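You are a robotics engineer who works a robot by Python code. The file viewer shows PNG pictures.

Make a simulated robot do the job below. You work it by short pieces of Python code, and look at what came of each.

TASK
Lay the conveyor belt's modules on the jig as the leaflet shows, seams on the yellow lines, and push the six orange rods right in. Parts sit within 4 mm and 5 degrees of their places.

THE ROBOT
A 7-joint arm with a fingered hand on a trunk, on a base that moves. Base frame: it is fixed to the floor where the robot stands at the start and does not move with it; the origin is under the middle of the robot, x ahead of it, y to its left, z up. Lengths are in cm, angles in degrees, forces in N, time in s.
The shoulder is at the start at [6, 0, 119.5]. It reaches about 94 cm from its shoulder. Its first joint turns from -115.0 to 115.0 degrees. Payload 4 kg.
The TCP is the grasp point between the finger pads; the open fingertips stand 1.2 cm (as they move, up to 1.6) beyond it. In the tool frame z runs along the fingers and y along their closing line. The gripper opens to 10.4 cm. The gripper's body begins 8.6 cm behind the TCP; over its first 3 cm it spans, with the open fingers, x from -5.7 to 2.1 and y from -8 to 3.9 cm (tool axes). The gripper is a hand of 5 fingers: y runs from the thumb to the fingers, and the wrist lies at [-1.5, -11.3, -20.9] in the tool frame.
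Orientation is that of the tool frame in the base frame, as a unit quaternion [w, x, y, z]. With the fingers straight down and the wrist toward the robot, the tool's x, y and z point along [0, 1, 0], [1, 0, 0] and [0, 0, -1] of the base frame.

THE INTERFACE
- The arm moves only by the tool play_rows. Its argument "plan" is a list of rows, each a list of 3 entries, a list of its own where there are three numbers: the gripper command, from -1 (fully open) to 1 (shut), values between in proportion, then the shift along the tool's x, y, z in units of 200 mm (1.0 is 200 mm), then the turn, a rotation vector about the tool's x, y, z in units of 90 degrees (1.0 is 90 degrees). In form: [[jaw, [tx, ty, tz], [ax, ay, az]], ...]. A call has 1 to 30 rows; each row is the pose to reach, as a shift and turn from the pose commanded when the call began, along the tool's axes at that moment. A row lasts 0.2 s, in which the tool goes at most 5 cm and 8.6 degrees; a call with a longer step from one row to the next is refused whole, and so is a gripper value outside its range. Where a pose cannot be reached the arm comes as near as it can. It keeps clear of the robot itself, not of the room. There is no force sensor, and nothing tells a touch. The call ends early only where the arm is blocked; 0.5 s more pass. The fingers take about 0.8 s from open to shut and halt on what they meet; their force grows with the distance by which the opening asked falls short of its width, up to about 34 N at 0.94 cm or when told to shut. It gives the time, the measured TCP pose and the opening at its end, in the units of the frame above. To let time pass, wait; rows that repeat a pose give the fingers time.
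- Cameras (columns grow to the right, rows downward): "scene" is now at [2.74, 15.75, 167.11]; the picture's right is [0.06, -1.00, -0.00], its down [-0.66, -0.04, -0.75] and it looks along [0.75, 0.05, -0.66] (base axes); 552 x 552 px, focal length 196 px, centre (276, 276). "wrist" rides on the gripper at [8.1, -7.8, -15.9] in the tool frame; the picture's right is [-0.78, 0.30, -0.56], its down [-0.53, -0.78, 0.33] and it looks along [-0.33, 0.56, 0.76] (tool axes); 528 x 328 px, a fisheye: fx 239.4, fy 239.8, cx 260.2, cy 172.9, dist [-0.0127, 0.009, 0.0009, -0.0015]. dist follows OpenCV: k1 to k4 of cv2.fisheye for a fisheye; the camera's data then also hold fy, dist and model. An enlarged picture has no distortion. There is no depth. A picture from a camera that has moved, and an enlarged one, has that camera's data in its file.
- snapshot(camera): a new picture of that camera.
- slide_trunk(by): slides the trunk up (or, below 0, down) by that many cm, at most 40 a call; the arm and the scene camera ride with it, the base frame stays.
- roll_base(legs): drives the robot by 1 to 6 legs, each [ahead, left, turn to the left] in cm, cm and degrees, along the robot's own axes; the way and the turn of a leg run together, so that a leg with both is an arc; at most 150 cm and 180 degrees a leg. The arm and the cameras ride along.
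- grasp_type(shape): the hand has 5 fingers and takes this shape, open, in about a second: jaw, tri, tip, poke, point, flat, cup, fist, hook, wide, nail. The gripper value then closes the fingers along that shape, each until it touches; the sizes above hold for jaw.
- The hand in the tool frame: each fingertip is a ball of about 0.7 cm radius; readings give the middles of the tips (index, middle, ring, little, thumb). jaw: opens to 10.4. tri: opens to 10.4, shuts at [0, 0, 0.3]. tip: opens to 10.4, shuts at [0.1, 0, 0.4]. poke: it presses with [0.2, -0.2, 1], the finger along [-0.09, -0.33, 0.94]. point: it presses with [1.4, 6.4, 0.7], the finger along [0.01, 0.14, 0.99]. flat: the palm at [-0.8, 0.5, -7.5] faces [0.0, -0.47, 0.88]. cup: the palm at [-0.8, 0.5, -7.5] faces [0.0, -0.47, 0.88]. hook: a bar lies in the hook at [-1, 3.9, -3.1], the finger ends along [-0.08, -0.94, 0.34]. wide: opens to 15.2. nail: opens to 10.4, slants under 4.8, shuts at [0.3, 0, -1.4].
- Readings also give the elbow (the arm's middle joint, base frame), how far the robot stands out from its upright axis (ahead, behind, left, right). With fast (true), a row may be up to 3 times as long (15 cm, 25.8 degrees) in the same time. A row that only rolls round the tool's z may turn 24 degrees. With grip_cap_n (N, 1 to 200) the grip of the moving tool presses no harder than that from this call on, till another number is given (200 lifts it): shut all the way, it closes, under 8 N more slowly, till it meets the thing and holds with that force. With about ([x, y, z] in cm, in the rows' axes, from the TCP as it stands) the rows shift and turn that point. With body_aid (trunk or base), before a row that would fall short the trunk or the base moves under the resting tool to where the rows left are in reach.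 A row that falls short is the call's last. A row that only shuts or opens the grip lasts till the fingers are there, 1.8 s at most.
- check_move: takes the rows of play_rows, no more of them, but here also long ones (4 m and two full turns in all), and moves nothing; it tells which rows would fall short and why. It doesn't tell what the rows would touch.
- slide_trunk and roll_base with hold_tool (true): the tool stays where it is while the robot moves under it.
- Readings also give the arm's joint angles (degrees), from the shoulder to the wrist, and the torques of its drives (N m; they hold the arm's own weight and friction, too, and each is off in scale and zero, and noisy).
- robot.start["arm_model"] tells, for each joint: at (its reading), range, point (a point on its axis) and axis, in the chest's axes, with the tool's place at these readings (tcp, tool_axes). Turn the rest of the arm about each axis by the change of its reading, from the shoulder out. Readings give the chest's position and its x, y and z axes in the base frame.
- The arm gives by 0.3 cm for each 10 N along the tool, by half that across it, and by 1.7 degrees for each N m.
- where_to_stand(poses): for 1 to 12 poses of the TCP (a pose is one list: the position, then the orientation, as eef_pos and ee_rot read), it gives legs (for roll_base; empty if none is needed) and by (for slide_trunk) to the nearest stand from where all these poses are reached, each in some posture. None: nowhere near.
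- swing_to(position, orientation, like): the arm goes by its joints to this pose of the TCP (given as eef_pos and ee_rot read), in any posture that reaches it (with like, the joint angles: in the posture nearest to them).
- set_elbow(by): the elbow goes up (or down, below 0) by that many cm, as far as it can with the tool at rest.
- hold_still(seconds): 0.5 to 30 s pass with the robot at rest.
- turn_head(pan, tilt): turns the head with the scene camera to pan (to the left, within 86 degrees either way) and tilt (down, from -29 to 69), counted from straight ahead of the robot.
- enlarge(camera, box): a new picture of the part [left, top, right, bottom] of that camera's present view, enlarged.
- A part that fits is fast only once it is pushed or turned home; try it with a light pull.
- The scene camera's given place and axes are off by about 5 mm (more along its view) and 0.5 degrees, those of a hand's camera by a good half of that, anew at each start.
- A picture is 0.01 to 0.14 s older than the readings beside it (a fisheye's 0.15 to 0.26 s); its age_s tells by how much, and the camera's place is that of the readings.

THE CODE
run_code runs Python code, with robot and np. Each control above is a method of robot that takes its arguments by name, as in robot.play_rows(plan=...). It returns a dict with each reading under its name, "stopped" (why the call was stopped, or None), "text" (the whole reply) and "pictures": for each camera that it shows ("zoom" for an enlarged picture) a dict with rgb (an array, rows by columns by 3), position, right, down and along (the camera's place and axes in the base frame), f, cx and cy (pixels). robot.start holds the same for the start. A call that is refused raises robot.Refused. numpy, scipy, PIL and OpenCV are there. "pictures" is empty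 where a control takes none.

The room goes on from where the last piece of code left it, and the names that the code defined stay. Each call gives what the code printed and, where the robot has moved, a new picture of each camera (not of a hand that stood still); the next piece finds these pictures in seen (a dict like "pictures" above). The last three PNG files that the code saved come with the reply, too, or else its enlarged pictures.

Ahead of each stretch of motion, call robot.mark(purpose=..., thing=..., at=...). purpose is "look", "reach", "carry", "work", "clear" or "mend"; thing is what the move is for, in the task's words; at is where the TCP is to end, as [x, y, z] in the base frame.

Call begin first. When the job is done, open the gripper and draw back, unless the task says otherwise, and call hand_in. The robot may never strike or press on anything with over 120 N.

Request:
begin()

```text
The code runs in /workdir/runs/start0.
t: 0.0
eef_pos: [41.74, -19.44, 104.54]
ee_rot: [0.0, 0.707, 0.707, -0.001]
finger_gap: 10.36
shape: jaw
fingertips: [[0.61, 5.74, 0.26], [-1.11, 5.86, 0.35], [-2.81, 5.9, 0.09], [-4.32, 5.78, -1.94], [0.05, -5.88, 0.17]]
joint angles: [96.4, 34.9, 66.5, 124.3, -36.8, 12.5, -8.8]
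joint torques: [0.38, -10.78, 3.9, -4.65, 0.07, -0.91, -0.01]
elbow: [3.85, -19.84, 148.08]
trunk travel left (down, up): [-77.5, 21.5]
robot x, y, heading: [0.07, -0.0, -0.2]
stands out: [49.3, 27.6, 27.6, 27.9]
chest position: [0.05, -0.09, 119.42]
chest axes: [[1.0, 0.0, -0.0005], [0.0, 1.0, 0.0004], [0.0005, -0.0004, 1.0]]
head pan, tilt: [3.6, 41.5]
at 0 s; pictures: scene, wrist
```

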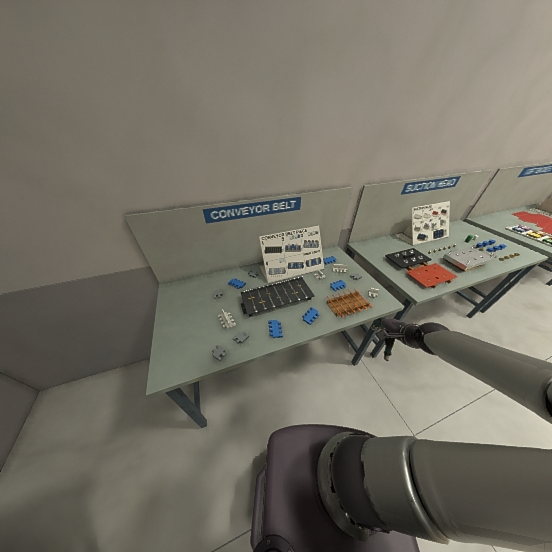

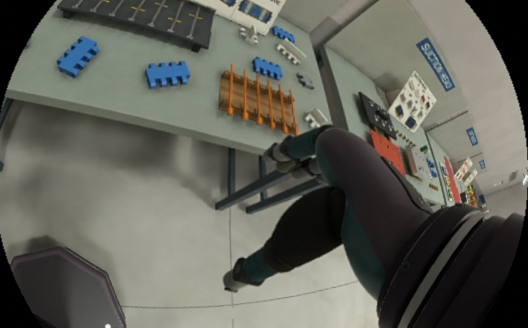

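```python
import numpy as np, cv2
from PIL import Image
print(robot.start.keys())
print(robot.start['arm_model'])
print({k:v for k,v in robot.start['pictures']['scene'].items() if k!='rgb'})
r=robot.enlarge(camera='scene', box=[250,215,330,295])
print(r['text'])
Image.fromarray(r['pictures']['zoom']['rgb']).save('a.png')
print({k:v for k,v in r['pictures']['zoom'].items() if k!='rgb'}, r['pictures']['zoom']['rgb'].shape)
r=robot.enlarge(camera='scene', box=[200,200,400,400])
Image.fromarray(r['pictures']['zoom']['rgb']).save('b.png')
```

```text
dict_keys(['stopped', 'text', 't', 'eef_pos', 'ee_rot', 'finger_gap', 'shape', 'fingertips', 'joint angles', 'joint torques', 'elbow', 'trunk travel left (down, up)', 'robot x, y, heading', 'stands out', 'chest position', 'chest axes', 'head pan, tilt', 'pictures', 'arm_model'])
{'at': [96.43, 34.89, 66.53, 124.3, -36.75, 12.54, -8.75], 'range': [[-112.0, 112.0], [-18.0, 155.0], [-147.0, 147.0], [2.0, 152.0], [-164.0, 164.0], [-115.0, 115.0], [-172.0, 172.0]], 'point': [[5.94, 0.04, -9.99], [5.93, 0.05, 0.01], [5.26, -5.92, 8.63], [3.68, -19.83, 28.73], [12.18, -20.2, 21.45], [30.25, -20.99, 5.98], [34.46, -20.99, 0.39]], 'axis': [[0.0005, -0.0004, -1.0], [0.9937, -0.1121, 0.0006], [-0.0645, -0.568, 0.8205], [0.4798, 0.7032, 0.5246], [0.7592, -0.0331, -0.65], [0.1213, 0.9884, 0.0914], [0.6023, -0.0002, -0.7983]], 'slides': [False, False, False, False, False, False, False], 'tcp': [41.61, -19.5, -14.94], 'tool_axes': [[-0.0002, 1.0, -0.0003], [1.0, 0.0002, 0.0006], [0.0006, -0.0003, -1.0]]}
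{'position': array([  2.74,  15.75, 167.11]), 'right': array([ 6.25e-02, -9.98e-01, -4.00e-04]), 'down': array([-0.6616, -0.0411, -0.7487]), 'along': array([ 0.7473,  0.0471, -0.6629]), 'f': 196.0, 'cx': 276.0, 'cy': 276.0, 'age_s': 0.094}
6.90 times; it has an f, cx and cy of its own
{'position': array([  2.74,  15.75, 167.11]), 'right': array([ 6.25e-02, -9.98e-01, -4.00e-04]), 'down': array([-0.6616, -0.0411, -0.7487]), 'along': array([ 0.7473,  0.0471, -0.6629]), 'f': 1352.2, 'cx': 179.4, 'cy': 420.9, 'age_s': 0.094} (552, 552, 3)
at 0 s; pictures: a.png, b.png
```

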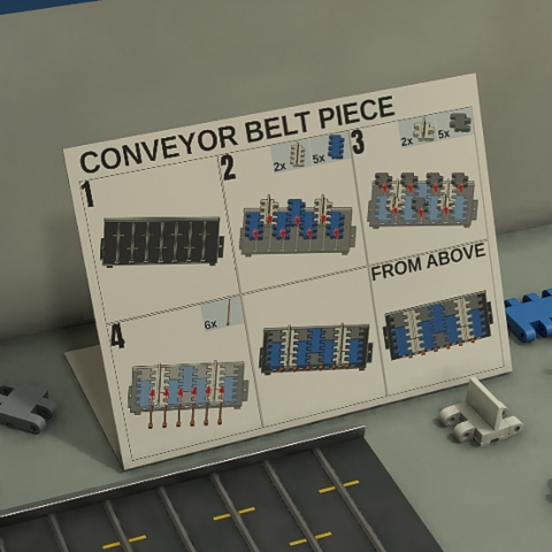

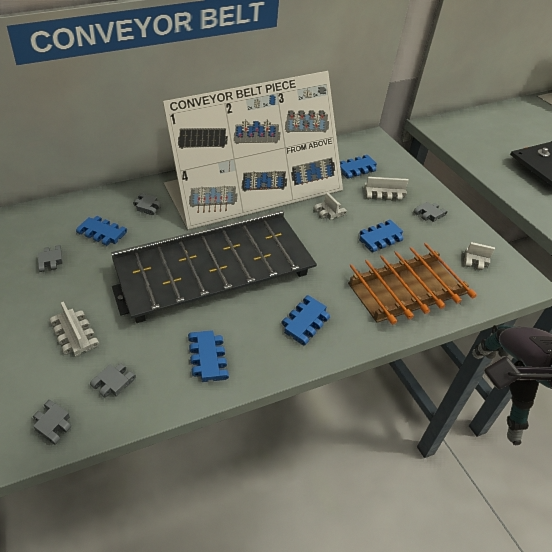

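```python
def zoom(box,name=None,cam='scene',scale=1):
    r=robot.enlarge(camera=cam, box=[float(b) for b in box])
    p=r['pictures']['zoom']
    if name:
        im=Image.fromarray(p['rgb'])
        if scale!=1: im=im.resize((int(im.width*scale),int(im.height*scale)),Image.LANCZOS)
        im.save(name)
    return p
z1=zoom([280,226,324,270],'a.png',scale=2)
z2=zoom([236,255,326,345],'b.png',scale=2)
z3=zoom([310,245,400,335],'c.png',scale=2)
```

```text
at 0 s; pictures: a.png, b.png, c.png
```

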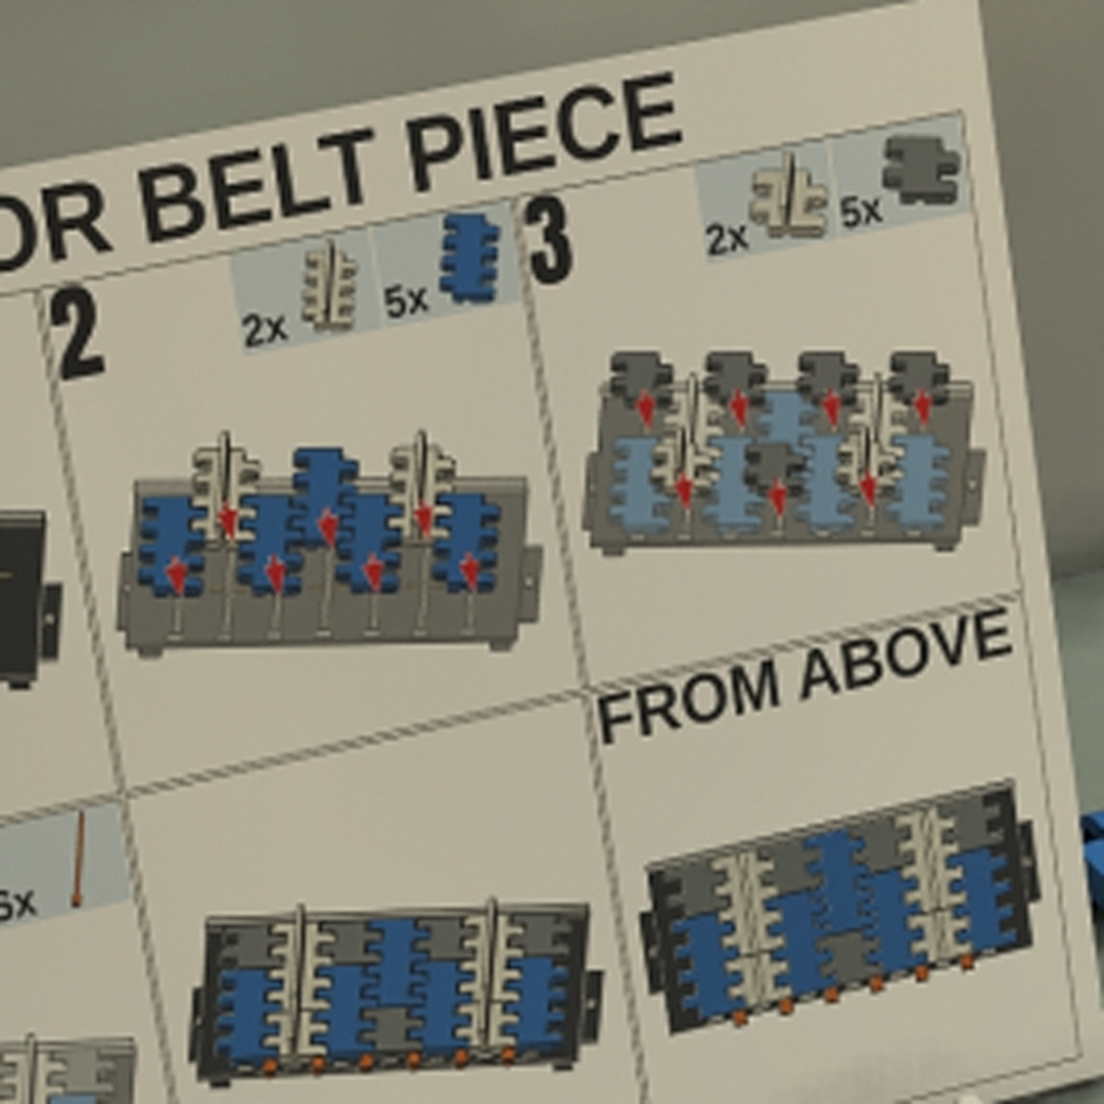

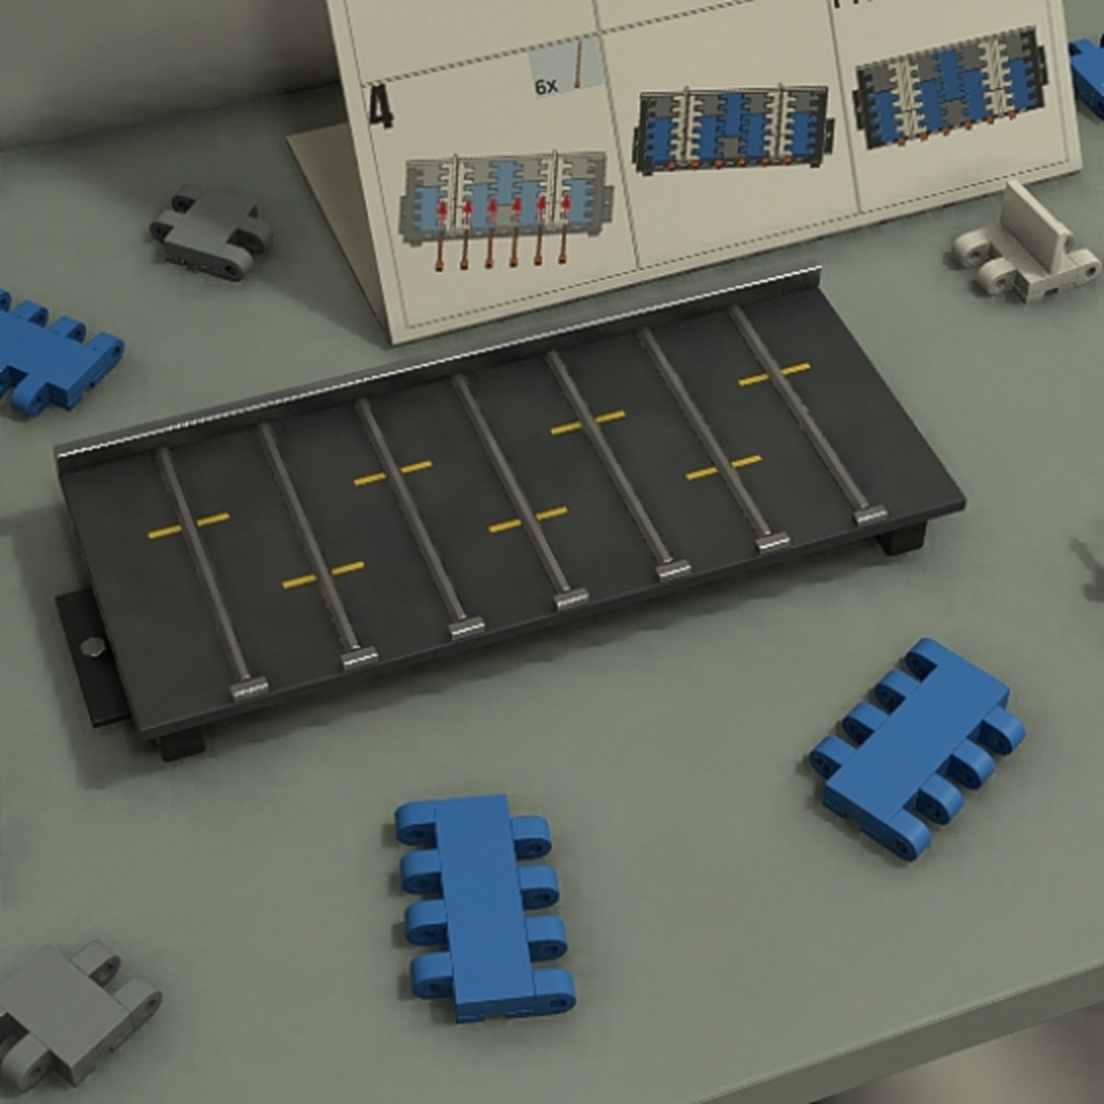

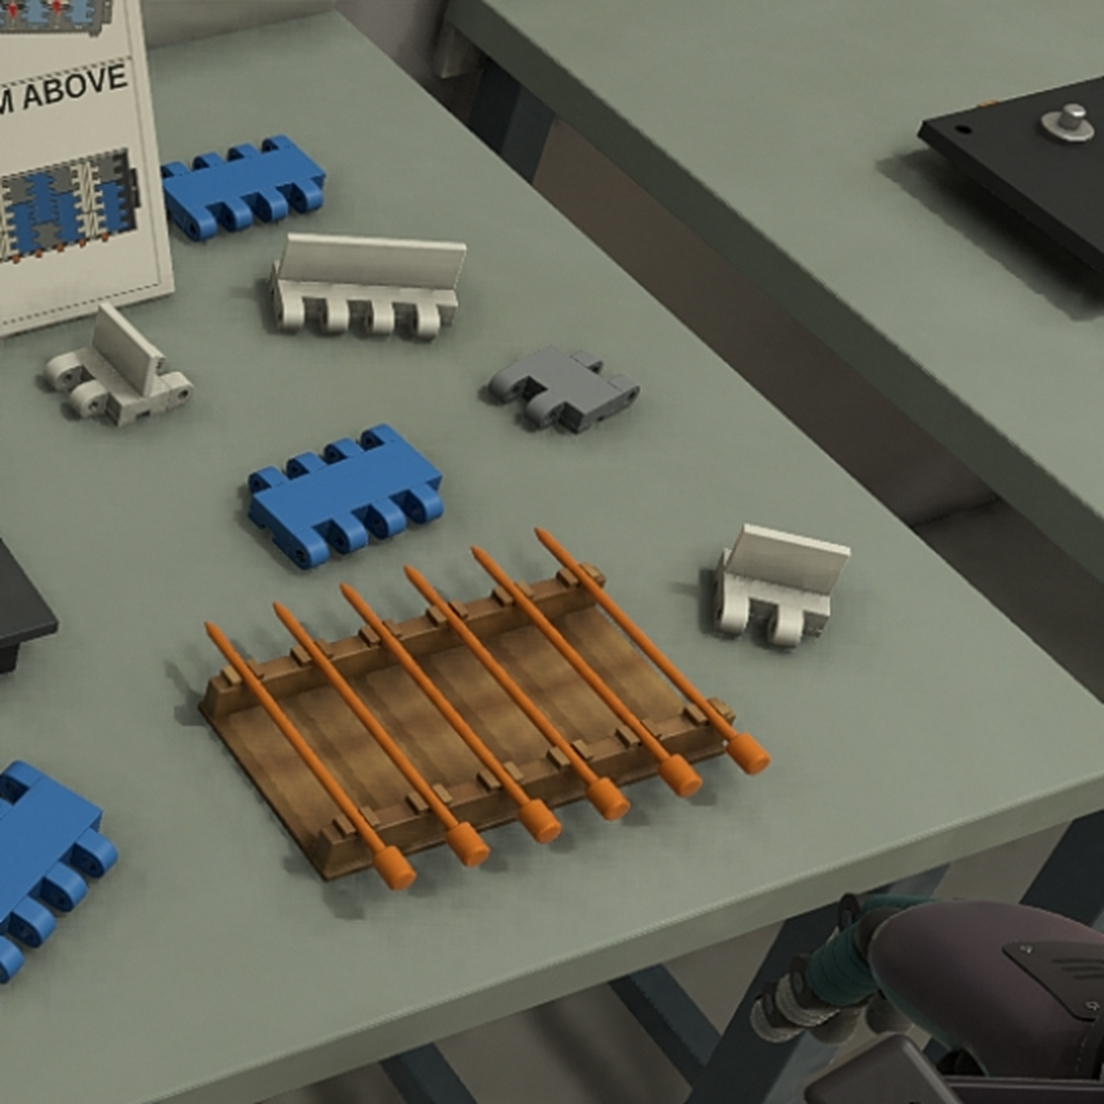

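```python
from scipy.spatial.transform import Rotation as Rot
def ray(p,u,v):
    if 'dist' in p and p.get('dist') is not None:
        K=np.array([[p['f'],0,p['cx']],[0,p['fy'],p['cy']],[0,0,1.]])
        xy=cv2.fisheye.undistortPoints(np.array([[[u,v]]],float),K,np.array(p['dist'],float))[0,0]
    else:
        xy=np.array([(u-p['cx'])/p['f'],(v-p['cy'])/p.get('fy',p['f'])])
    d=xy[0]*np.array(p['right'])+xy[1]*np.array(p['down'])+np.array(p['along'])
    return np.array(p['position'],float),d/np.linalg.norm(d)
def proj(p,P):
    P=np.asarray(P,float); Q=P-np.array(p['position'])
    x=Q@np.array(p['right']);y=Q@np.array(p['down']);z=Q@np.array(p['along'])
    if 'dist' in p and p.get('dist') is not None:
        r=np.hypot(x,y); th=np.arctan2(r,z); k=p['dist']
        td=th*(1+k[0]*th**2+k[1]*th**4+k[2]*th**6+k[3]*th**8)
        s=td/np.maximum(r,1e-9)
        return np.stack([p['f']*x*s+p['cx'],p['fy']*y*s+p['cy']],-1)
    return np.stack([p['f']*x/z+p['cx'],p.get('fy',p['f'])*y/z+p['cy']],-1)
def onz(p,u,v,z):
    o,d=ray(p,u,v); return o+d*(z-o[2])/d[2]
def tri(*obs):
    A=np.zeros((3,3));b=np.zeros(3);rs=[]
    for p,u,v in obs:
        o,d=ray(p,u,v);M=np.eye(3)-np.outer(d,d);A+=M;b+=M@o;rs.append((o,M))
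    X=np.linalg.solve(A,b)
    return X,[float(np.linalg.norm(M@(X-o))) for o,M in rs]
w0=robot.start['pictures']['wrist']; s0=robot.start['pictures']['scene']
print({k:v for k,v in w0.items() if k!='rgb'})
zw=zoom([200,40,330,170],'a.png',cam='wrist',scale=2)
print({k:v for k,v in zw.items() if k!='rgb'},zw['rgb'].shape)
zw2=zoom([40,0,220,110],'b.png',cam='wrist',scale=2)
```

```text
{'position': array([ 34.08, -11.48, 120.35]), 'right': array([ 0.2971, -0.7757,  0.5568]), 'down': array([-0.7761, -0.5359, -0.3325]), 'along': array([ 0.5563, -0.3332, -0.7613]), 'f': 239.4, 'cx': 260.2, 'cy': 172.9, 'fy': 239.8, 'dist': array([-0.0127,  0.009 ,  0.0009, -0.0015]), 'model': 'fisheye', 'age_s': 0.206}
{'position': array([ 34.08, -11.48, 120.35]), 'right': array([ 0.2971, -0.7757,  0.5568]), 'down': array([-0.7761, -0.5359, -0.3325]), 'along': array([ 0.5563, -0.3332, -0.7613]), 'f': 836.3, 'cx': 243.2, 'cy': 537.9, 'age_s': 0.206} (528, 528, 3)
at 0 s; pictures: a.png, b.png
```

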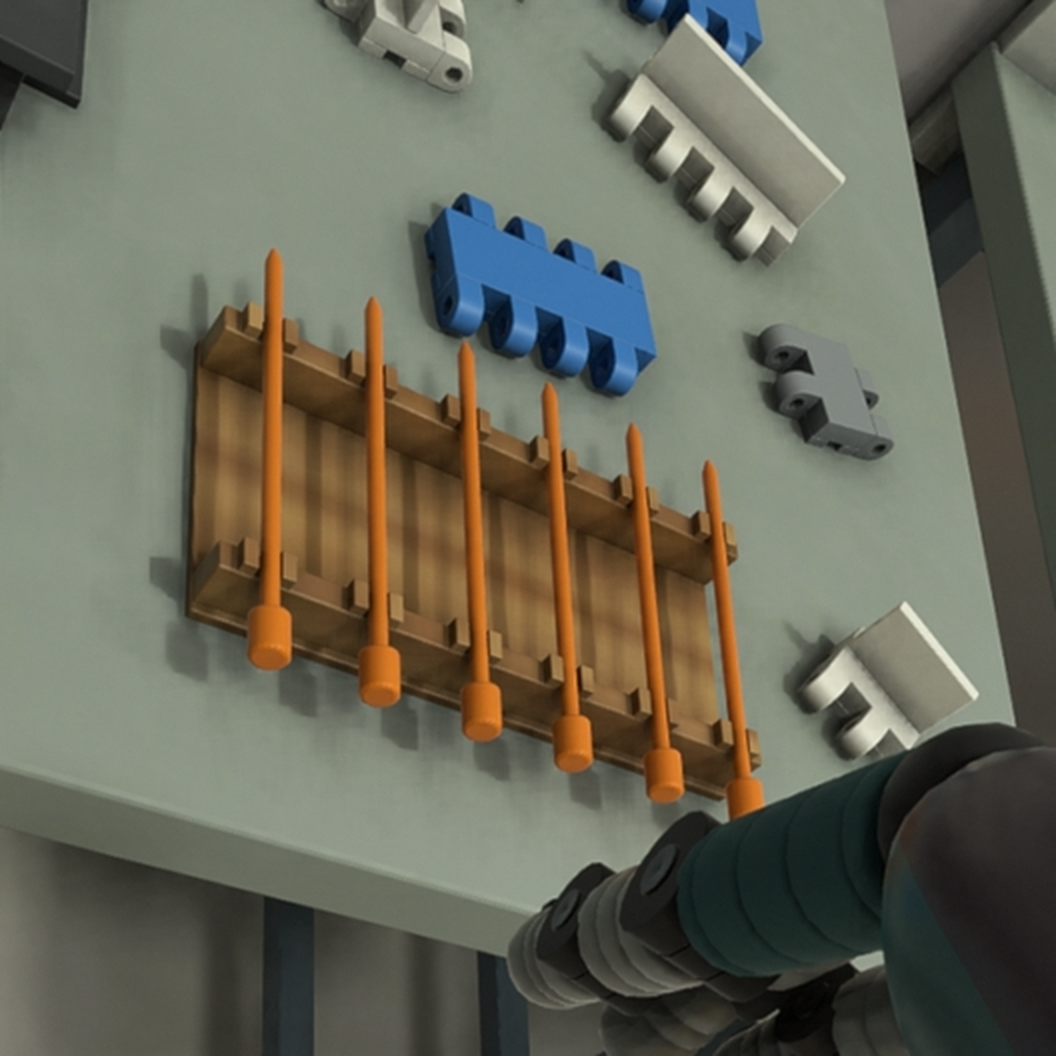

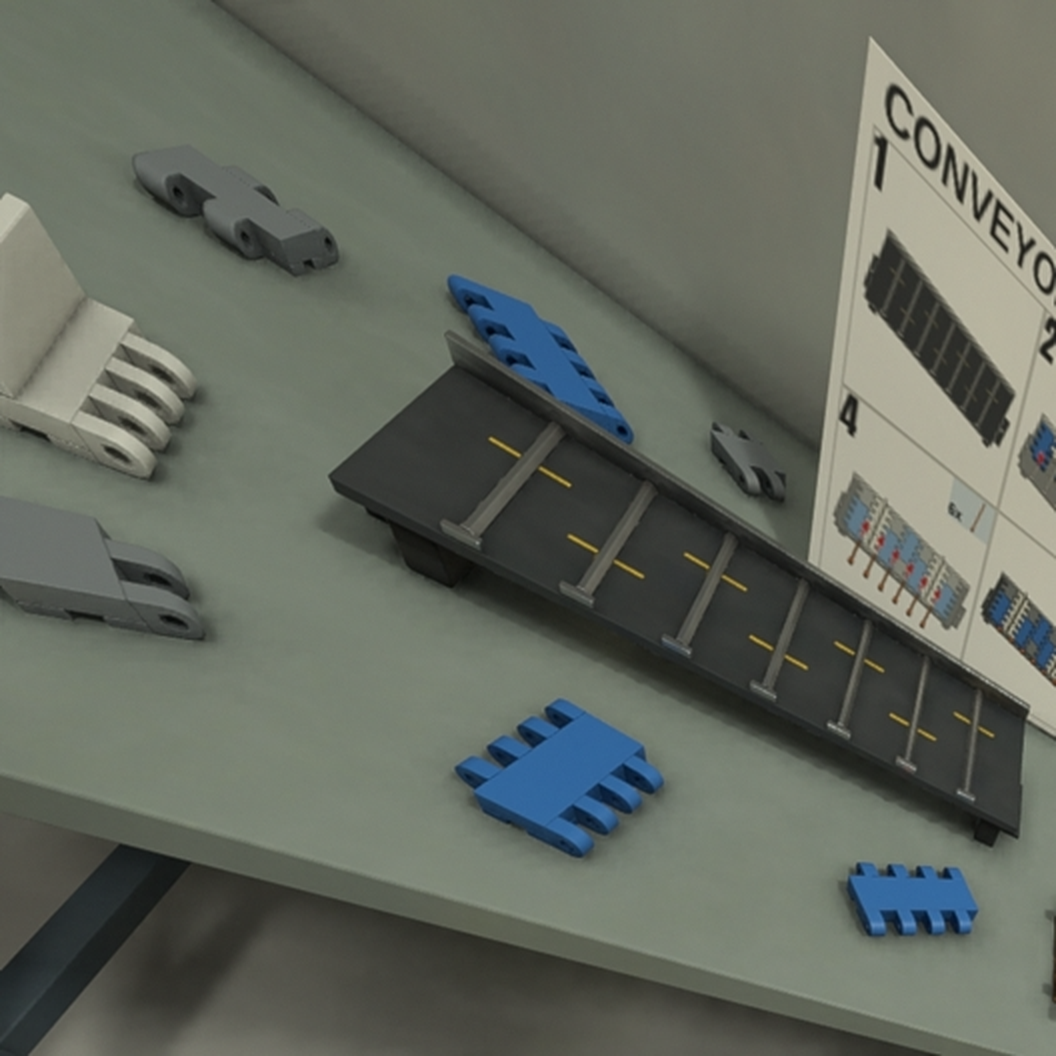

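```python
np.set_printoptions(precision=2,suppress=True,linewidth=160)
def h(u,v): return (u/2,v/2)
prs={'tip1':((208,624),(274,249)),'tip2':((276,604),(374,297)),'tip6':((537,529),(709,461)),
'rack corner':((327,881),(187,614)),'flightL':((291,234),(688,16)),'flightR':((466,243),(846,180)),
'sflightL':((747,525),(905,603)),'sflightR':((851,548),(978,696))}
for k,(a,b) in prs.items():
    print(k,*tri((z3,*h(*a)),(zw,*h(*b))))
prs={'y1L':((149,536),(490,439)),'y1R':((229,516),(570,485)),'y2L':((284,584),(569,536)),'y7R':((809,366),(993,734)),'y6R':((761,459),(935,738)),'cornerFL':((143,730),(331,476)),'cornerFR':((965,501),(1019,833)),'fenceL':((57,450),(446,332))}
for k,(a,b) in prs.items():
    print(k,*tri((z2,*h(*a)),(zw2,*h(*b))))
```

```text
tip1 [82.14 -9.33 83.89] [0.8886004458406256, 0.8886004458406238]
tip2 [ 83.2  -12.64  84.29] [0.8880573996097186, 0.8880573996097002]
tip6 [ 86.61 -25.15  86.22] [0.7458261803449193, 0.7458261803449183]
rack corner [ 70.61 -13.53  80.02] [0.8705376221793836, 0.8705376221794012]
flightL [108.37 -16.85  86.71] [0.7651652834112235, 0.765165283411212]
flightR [107.38 -25.93  87.17] [0.7256240528286911, 0.7256240528286961]
sflightL [ 84.13 -33.13  89.11] [0.495764330888493, 0.4957643308885128]
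sflightR [ 82.34 -36.95  89.56] [0.38167035939844196, 0.3816703593984486]
y1L [76.99 36.09 84.07] [0.7177996625897397, 0.717799662589728]
y1R [78.37 32.51 84.23] [0.7682395129617197, 0.7682395129617088]
y2L [74.5  29.49 84.04] [0.7016529253956807, 0.7016529253956937]
y7R [89.22  4.96 85.16] [0.9126508339951718, 0.9126508339951581]
y6R [83.14  7.51 84.78] [0.8897814320520224, 0.8897814320520497]
cornerFL [66.06 34.59 83.92] [0.6798543500986106, 0.6798543500986218]
cornerFR [82.01 -2.23 83.72] [0.9277519327308547, 0.9277519327308635]
fenceL [80.58 40.93 85.67] [0.6506415092242112, 0.6506415092242245]
at 0 s; pictures: none, as the robot has not moved
```

```python
def topview(p,z,x0,x1,y0,y1,res,R2=np.eye(2),o=np.zeros(2),grid=None,name=None):
    # image up = +x', image left = +y'
    xs=np.arange(x1,x0,-res); ys=np.arange(y1,y0,-res)
    X,Y=np.meshgrid(xs,ys,indexing='ij')
    XY=np.stack([X,Y],-1)@R2.T+o
    P=np.concatenate([XY,np.full(X.shape+(1,),z)],-1)
    uv=proj(p,P).astype(np.float32)
    im=cv2.remap(p['rgb'],uv[...,0],uv[...,1],cv2.INTER_CUBIC)
    im=np.ascontiguousarray(im)
    if grid:
        for gx in np.arange(np.ceil(x0/grid)*grid,x1,grid):
            r=int(round((x1-gx)/res)); cv2.line(im,(0,r),(im.shape[1],r),(255,255,0),1); cv2.putText(im,'%g'%gx,(2,r-2),0,0.4,(255,0,0),1)
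        for gy in np.arange(np.ceil(y0/grid)*grid,y1,grid):
            c=int(round((y1-gy)/res)); cv2.line(im,(c,0),(c,im.shape[0]),(255,255,0),1); cv2.putText(im,'%g'%gy,(c+2,12),0,0.4,(255,0,0),1)
    if name: Image.fromarray(im).save(name)
    return im
zA=zoom([135,190,415,470])
topview(zA,81,20,140,-60,90,0.125,grid=10,name='a.png');
```

```text
at 0 s; pictures: a.png
```

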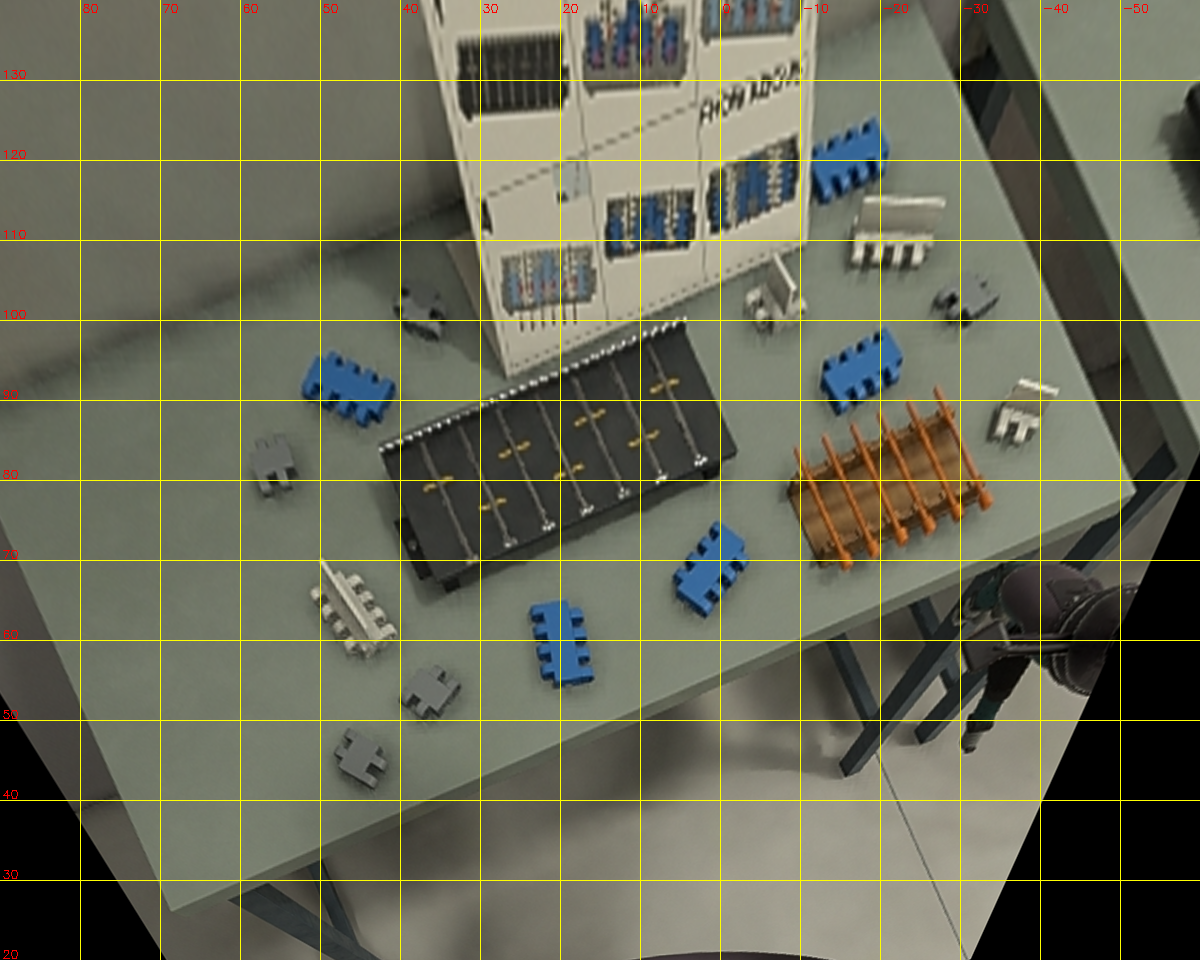

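```python
zz=zoom([130,320,430,552],'a.png',scale=2)
Image.fromarray(w0['rgb']).resize((1584,984),Image.LANCZOS).save('b.png')
for uv in [(205,426),(354,364),(268,436),(300,424),(253,545)]:
    print(uv,onz(s0,*uv,0),onz(s0,*uv,107))
for uv in [(10,265),(50,246),(100,270),(122,310)]:
    print(uv,onz(w0,*uv,20),onz(w0,*uv,30),onz(w0,*uv,80))
```

```text
(205, 426) [32.27 66.75  0.  ] [ 13.36  34.1  107.  ]
(354, 364) [ 82.2  -45.88   0.  ] [ 31.32  -6.42 107.  ]
(268, 436) [29.58 22.87  0.  ] [ 12.4   18.31 107.  ]
(300, 424) [37.48  1.31  0.  ] [ 15.24  10.56 107.  ]
(253, 545) [-13.87  26.41   0.  ] [ -3.24  19.58 107.  ]
(10, 265) [ 6.64 26.44 20.  ] [ 9.37 22.67 30.  ] [23.05  3.77 80.  ]
(50, 246) [23.74 14.51 20.  ] [24.77 11.92 30.  ] [29.92 -1.03 80.  ]
(100, 270) [26.97 -7.69 20.  ] [27.68 -8.07 30.  ] [31.22 -9.96 80.  ]
(122, 310) [ 16.62 -21.87  20.  ] [ 18.36 -20.83  30.  ] [ 27.06 -15.66  80.  ]
at 0 s; pictures: a.png, b.png
```

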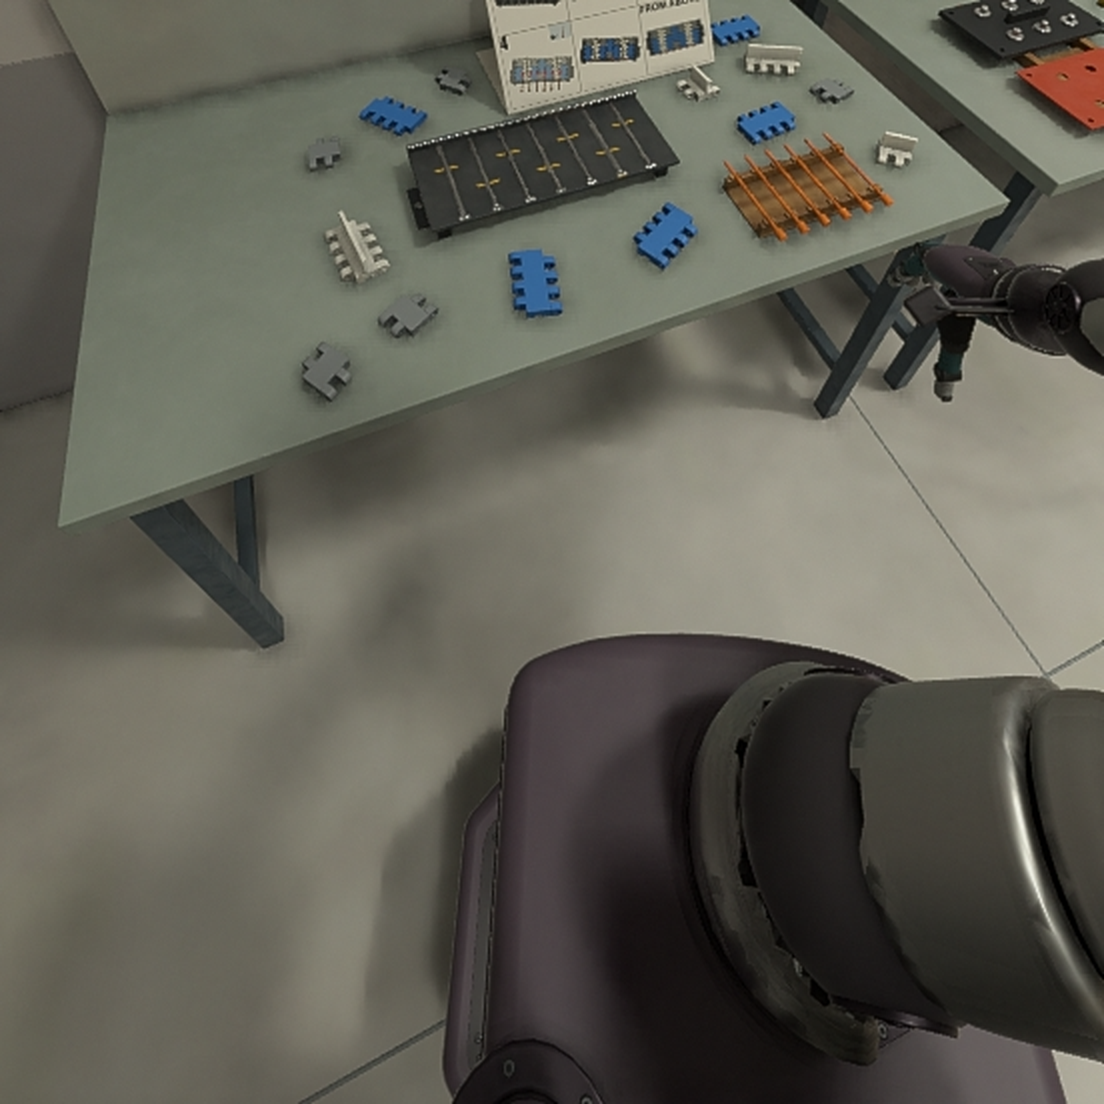

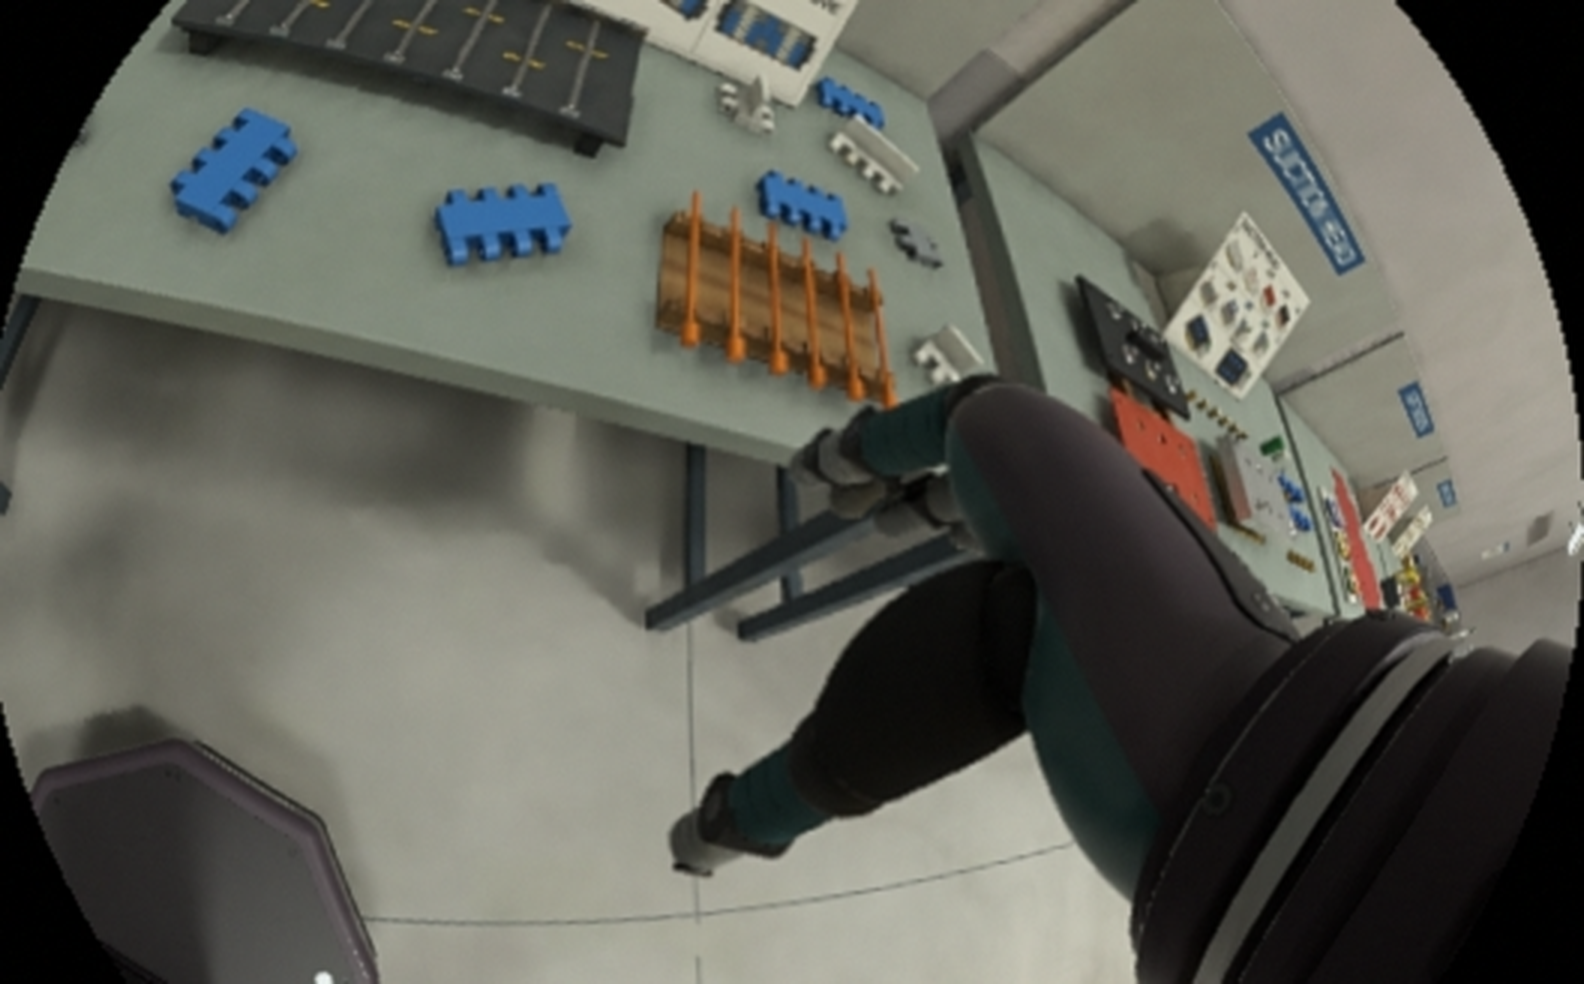

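```python
for z in [20,40,60,80,100]:
    print(z,proj(w0,[15,0,z]),proj(w0,[15,-10,z]),proj(w0,[5,-10,z]))
am=robot.start['arm_model']
AX=np.array(am['axis']);AX/=np.linalg.norm(AX,axis=1)[:,None];PT=np.array(am['point']);Q0=np.array(am['at']);RG=np.array(am['range'])
T0=np.eye(4);T0[:3,:3]=np.array(am['tool_axes']).T;T0[:3,3]=am['tcp']
def fk(q,full=False):
    T=np.eye(4);pts=[]
    for i in range(7):
        pts.append(T[:3,:3]@PT[i]+T[:3,3])
        R=Rot.from_rotvec(AX[i]*np.radians(q[i]-Q0[i])).as_matrix()
        A=np.eye(4);A[:3,:3]=R;A[:3,3]=PT[i]-R@PT[i];T=T@A
    return (T@T0,np.array(pts)) if full else T@T0
TH=np.radians(23.4)
RB=np.array([[np.cos(TH),-np.sin(TH)],[np.sin(TH),np.cos(TH)]])
def Rdown(yaw):
    # tool y along world heading yaw (deg), z down
    y=np.array([np.cos(np.radians(yaw)),np.sin(np.radians(yaw)),0]);z=np.array([0,0,-1.]);return np.stack([np.cross(y,z),y,z],1)
def quat(R):
    q=Rot.from_matrix(R).as_quat();return [float(q[3]),float(q[0]),float(q[1]),float(q[2])]
def qmat(q): return Rot.from_quat([q[1],q[2],q[3],q[0]]).as_matrix()
print(quat(Rdown(0)))
parts={'A':(62.6,-5.3,-11),'B':(63.7,-26.5,-51),'C':(78.9,-53.2,-83),'D':(103,-62.3,-83),'E':(102,6.4,47),'F':(76.6,17,107),'G':(92.2,-62.7,-26),'H':(90.4,-46.7,82),'I':(65.6,-68.7,-43),'J':(59.2,23.4,0),'K':(63.4,11.8,0),'L':(97.5,18.9,-20),'M':(107,-5.7,0),'N':(82,-68.7,0),'rod':(60,-50,90),'ins1':(58,-1,90),'ins6':(58,-26,90)}
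for sn,sl in [(28,-25),(30,-30),(31,-35),(28,-40),(28,-12)]:
    out=[]
    for k,(n,l,a) in parts.items():
        w=np.array([n,l,82])+Rdown(a)@np.array([-1.5,-11.3,-20.9])
        out.append('%s %.0f'%(k,np.linalg.norm(w-np.array([sn+5.93,sl,119.4]))))
    print(sn,sl,out)
print(robot.where_to_stand(poses=[list(np.r_[RB@np.array(parts[k][:2]),82.])+quat(Rdown(parts[k][2]+23.4)) for k in 'ABCDEFGL'])['text'])
```

```text
20 [ 71.1  285.88] [ 93.37 299.2 ] [ 84.55 320.66]
40 [ 60.43 292.24] [ 88.22 309.  ] [ 77.93 335.27]
60 [ 43.31 302.42] [ 80.13 324.99] [ 68.13 358.42]
80 [ 12.24 320.91] [ 65.91 355.2 ] [ 53.14 399.19]
100 [-51.15 358.57] [ 39.04 426.58] [ 37.17 474.83]
[0.0, 0.7071067811865475, 0.7071067811865475, 0.0]
28 -25 ['A 31', 'B 28', 'C 48', 'D 73', 'E 67', 'F 59', 'G 61', 'H 67', 'I 46', 'J 52', 'K 43', 'L 72', 'M 66', 'N 61', 'rod 48', 'ins1 33', 'ins6 33']
30 -30 ['A 34', 'B 28', 'C 45', 'D 70', 'E 67', 'F 61', 'G 56', 'H 63', 'I 41', 'J 56', 'K 46', 'L 74', 'M 66', 'N 56', 'rod 44', 'ins1 34', 'ins6 30']
31 -35 ['A 37', 'B 30', 'C 43', 'D 67', 'E 69', 'F 63', 'G 53', 'H 60', 'I 37', 'J 60', 'K 51', 'L 77', 'M 67', 'N 51', 'rod 40', 'ins1 36', 'ins6 28']
28 -40 ['A 43', 'B 34', 'C 45', 'D 69', 'E 74', 'F 69', 'G 54', 'H 61', 'I 36', 'J 66', 'K 56', 'L 82', 'M 72', 'N 50', 'rod 39', 'ins1 41', 'ins6 31']
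28 -12 ['A 25', 'B 28', 'C 54', 'D 79', 'E 64', 'F 54', 'G 69', 'H 75', 'I 57', 'J 40', 'K 33', 'L 64', 'M 64', 'N 71', 'rod 59', 'ins1 30', 'ins6 40']
legs: [[52.5, -7.5, 0.0], [0.0, 0.0, 30.0]]
by: 10.0
at 0 s; pictures: scene, wrist
```

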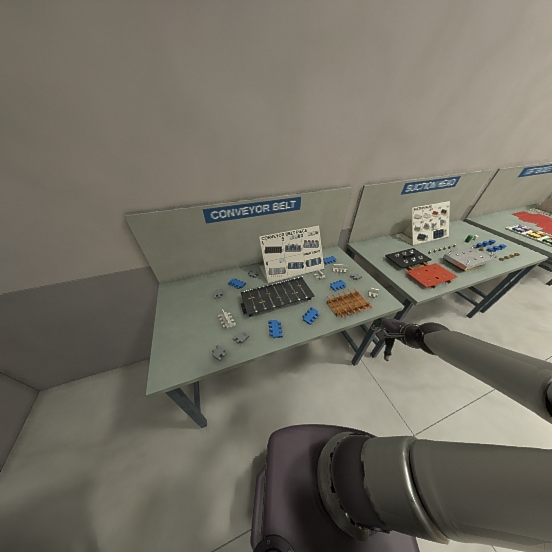

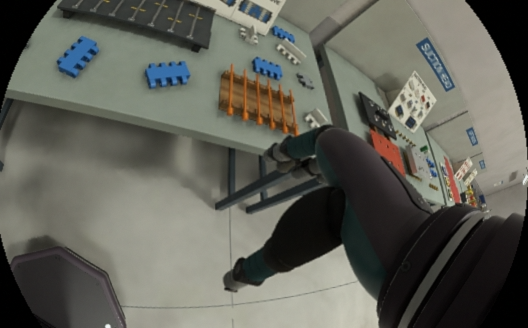

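```python
tgt=RB@np.array([30.5,-40.])
hh=TH/2
al=np.array([[np.cos(hh),np.sin(hh)],[-np.sin(hh),np.cos(hh)]])@tgt*(hh/np.sin(hh))
print(tgt,al)
e=tgt+RB@np.array([41.7,-19.4])
robot.mark(purpose='reach',thing="conveyor belt's modules",at=[float(e[0]),float(e[1]),104.5])
r=robot.roll_base(legs=[[float(al[0]),float(al[1]),23.5]])
print(r['text'])
```

```text
[ 43.88 -24.6 ] [ 38.24 -33.21]
t: 3.1
eef_pos: [89.92, -25.64, 104.49]
ee_rot: [0.0, 0.546, 0.838, 0.0]
finger_gap: 10.36
shape: jaw
fingertips: [[0.61, 5.74, 0.26], [-1.11, 5.86, 0.35], [-2.81, 5.9, 0.09], [-4.32, 5.78, -1.94], [0.05, -5.88, 0.17]]
joint angles: [96.4, 34.9, 66.5, 124.2, -36.7, 12.6, -8.8]
joint torques: [0.32, -10.27, 3.5, -4.75, 0.0, -0.85, 0.06]
elbow: [55.4, -41.06, 148.15]
trunk travel left (down, up): [-77.5, 21.5]
robot x, y, heading: [43.73, -24.27, 23.8]
stands out: [49.3, 27.6, 27.6, 27.9]
chest position: [43.98, -24.47, 119.52]
chest axes: [[0.9157, 0.4018, -0.0002], [-0.4018, 0.9157, 0.0001], [0.0003, 0.0, 1.0]]
head pan, tilt: [3.6, 41.5]
at 3 s; pictures: scene, wrist
```

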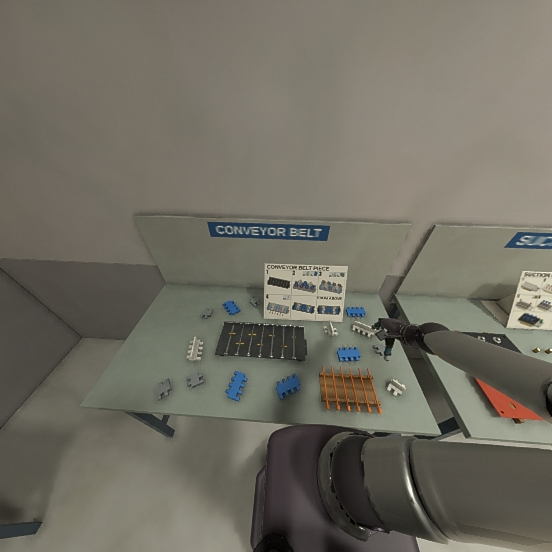

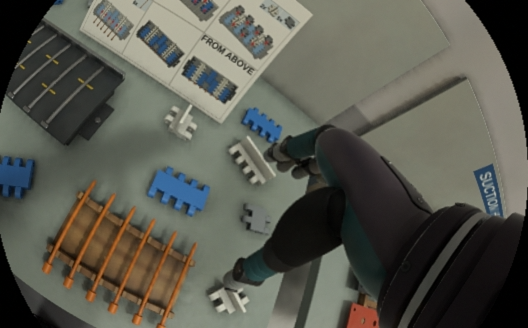

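```python
r1=r
zl=zoom([170,40,250,120],'a.png',cam='wrist',scale=2)
zm=zoom([140,150,220,230],'b.png',cam='wrist',scale=2)
zj=zoom([0,20,135,155],'c.png',cam='wrist',scale=2)
for p in (zl,zm,zj): print({k:v for k,v in p.items() if k!='rgb'},p['rgb'].shape)
```

```text
{'position': array([ 79.81, -21.3 , 120.4 ]), 'right': array([ 0.58, -0.59,  0.56]), 'down': array([-0.5 , -0.8 , -0.33]), 'along': array([ 0.64, -0.08, -0.76]), 'f': 1214.0, 'cx': 562.0, 'cy': 800.1, 'age_s': 0.207} (528, 528, 3)
{'position': array([ 79.81, -21.3 , 120.4 ]), 'right': array([ 0.58, -0.59,  0.56]), 'down': array([-0.5 , -0.8 , -0.33]), 'along': array([ 0.64, -0.08, -0.76]), 'f': 1342.4, 'cx': 756.2, 'cy': 155.1, 'age_s': 0.207} (528, 528, 3)
{'position': array([ 79.81, -21.3 , 120.4 ]), 'right': array([ 0.58, -0.59,  0.56]), 'down': array([-0.5 , -0.8 , -0.33]), 'along': array([ 0.64, -0.08, -0.76]), 'f': 256.1, 'cx': 549.0, 'cy': 549.0, 'age_s': 0.207} (528, 528, 3)
at 3 s; pictures: a.png, b.png, c.png
```

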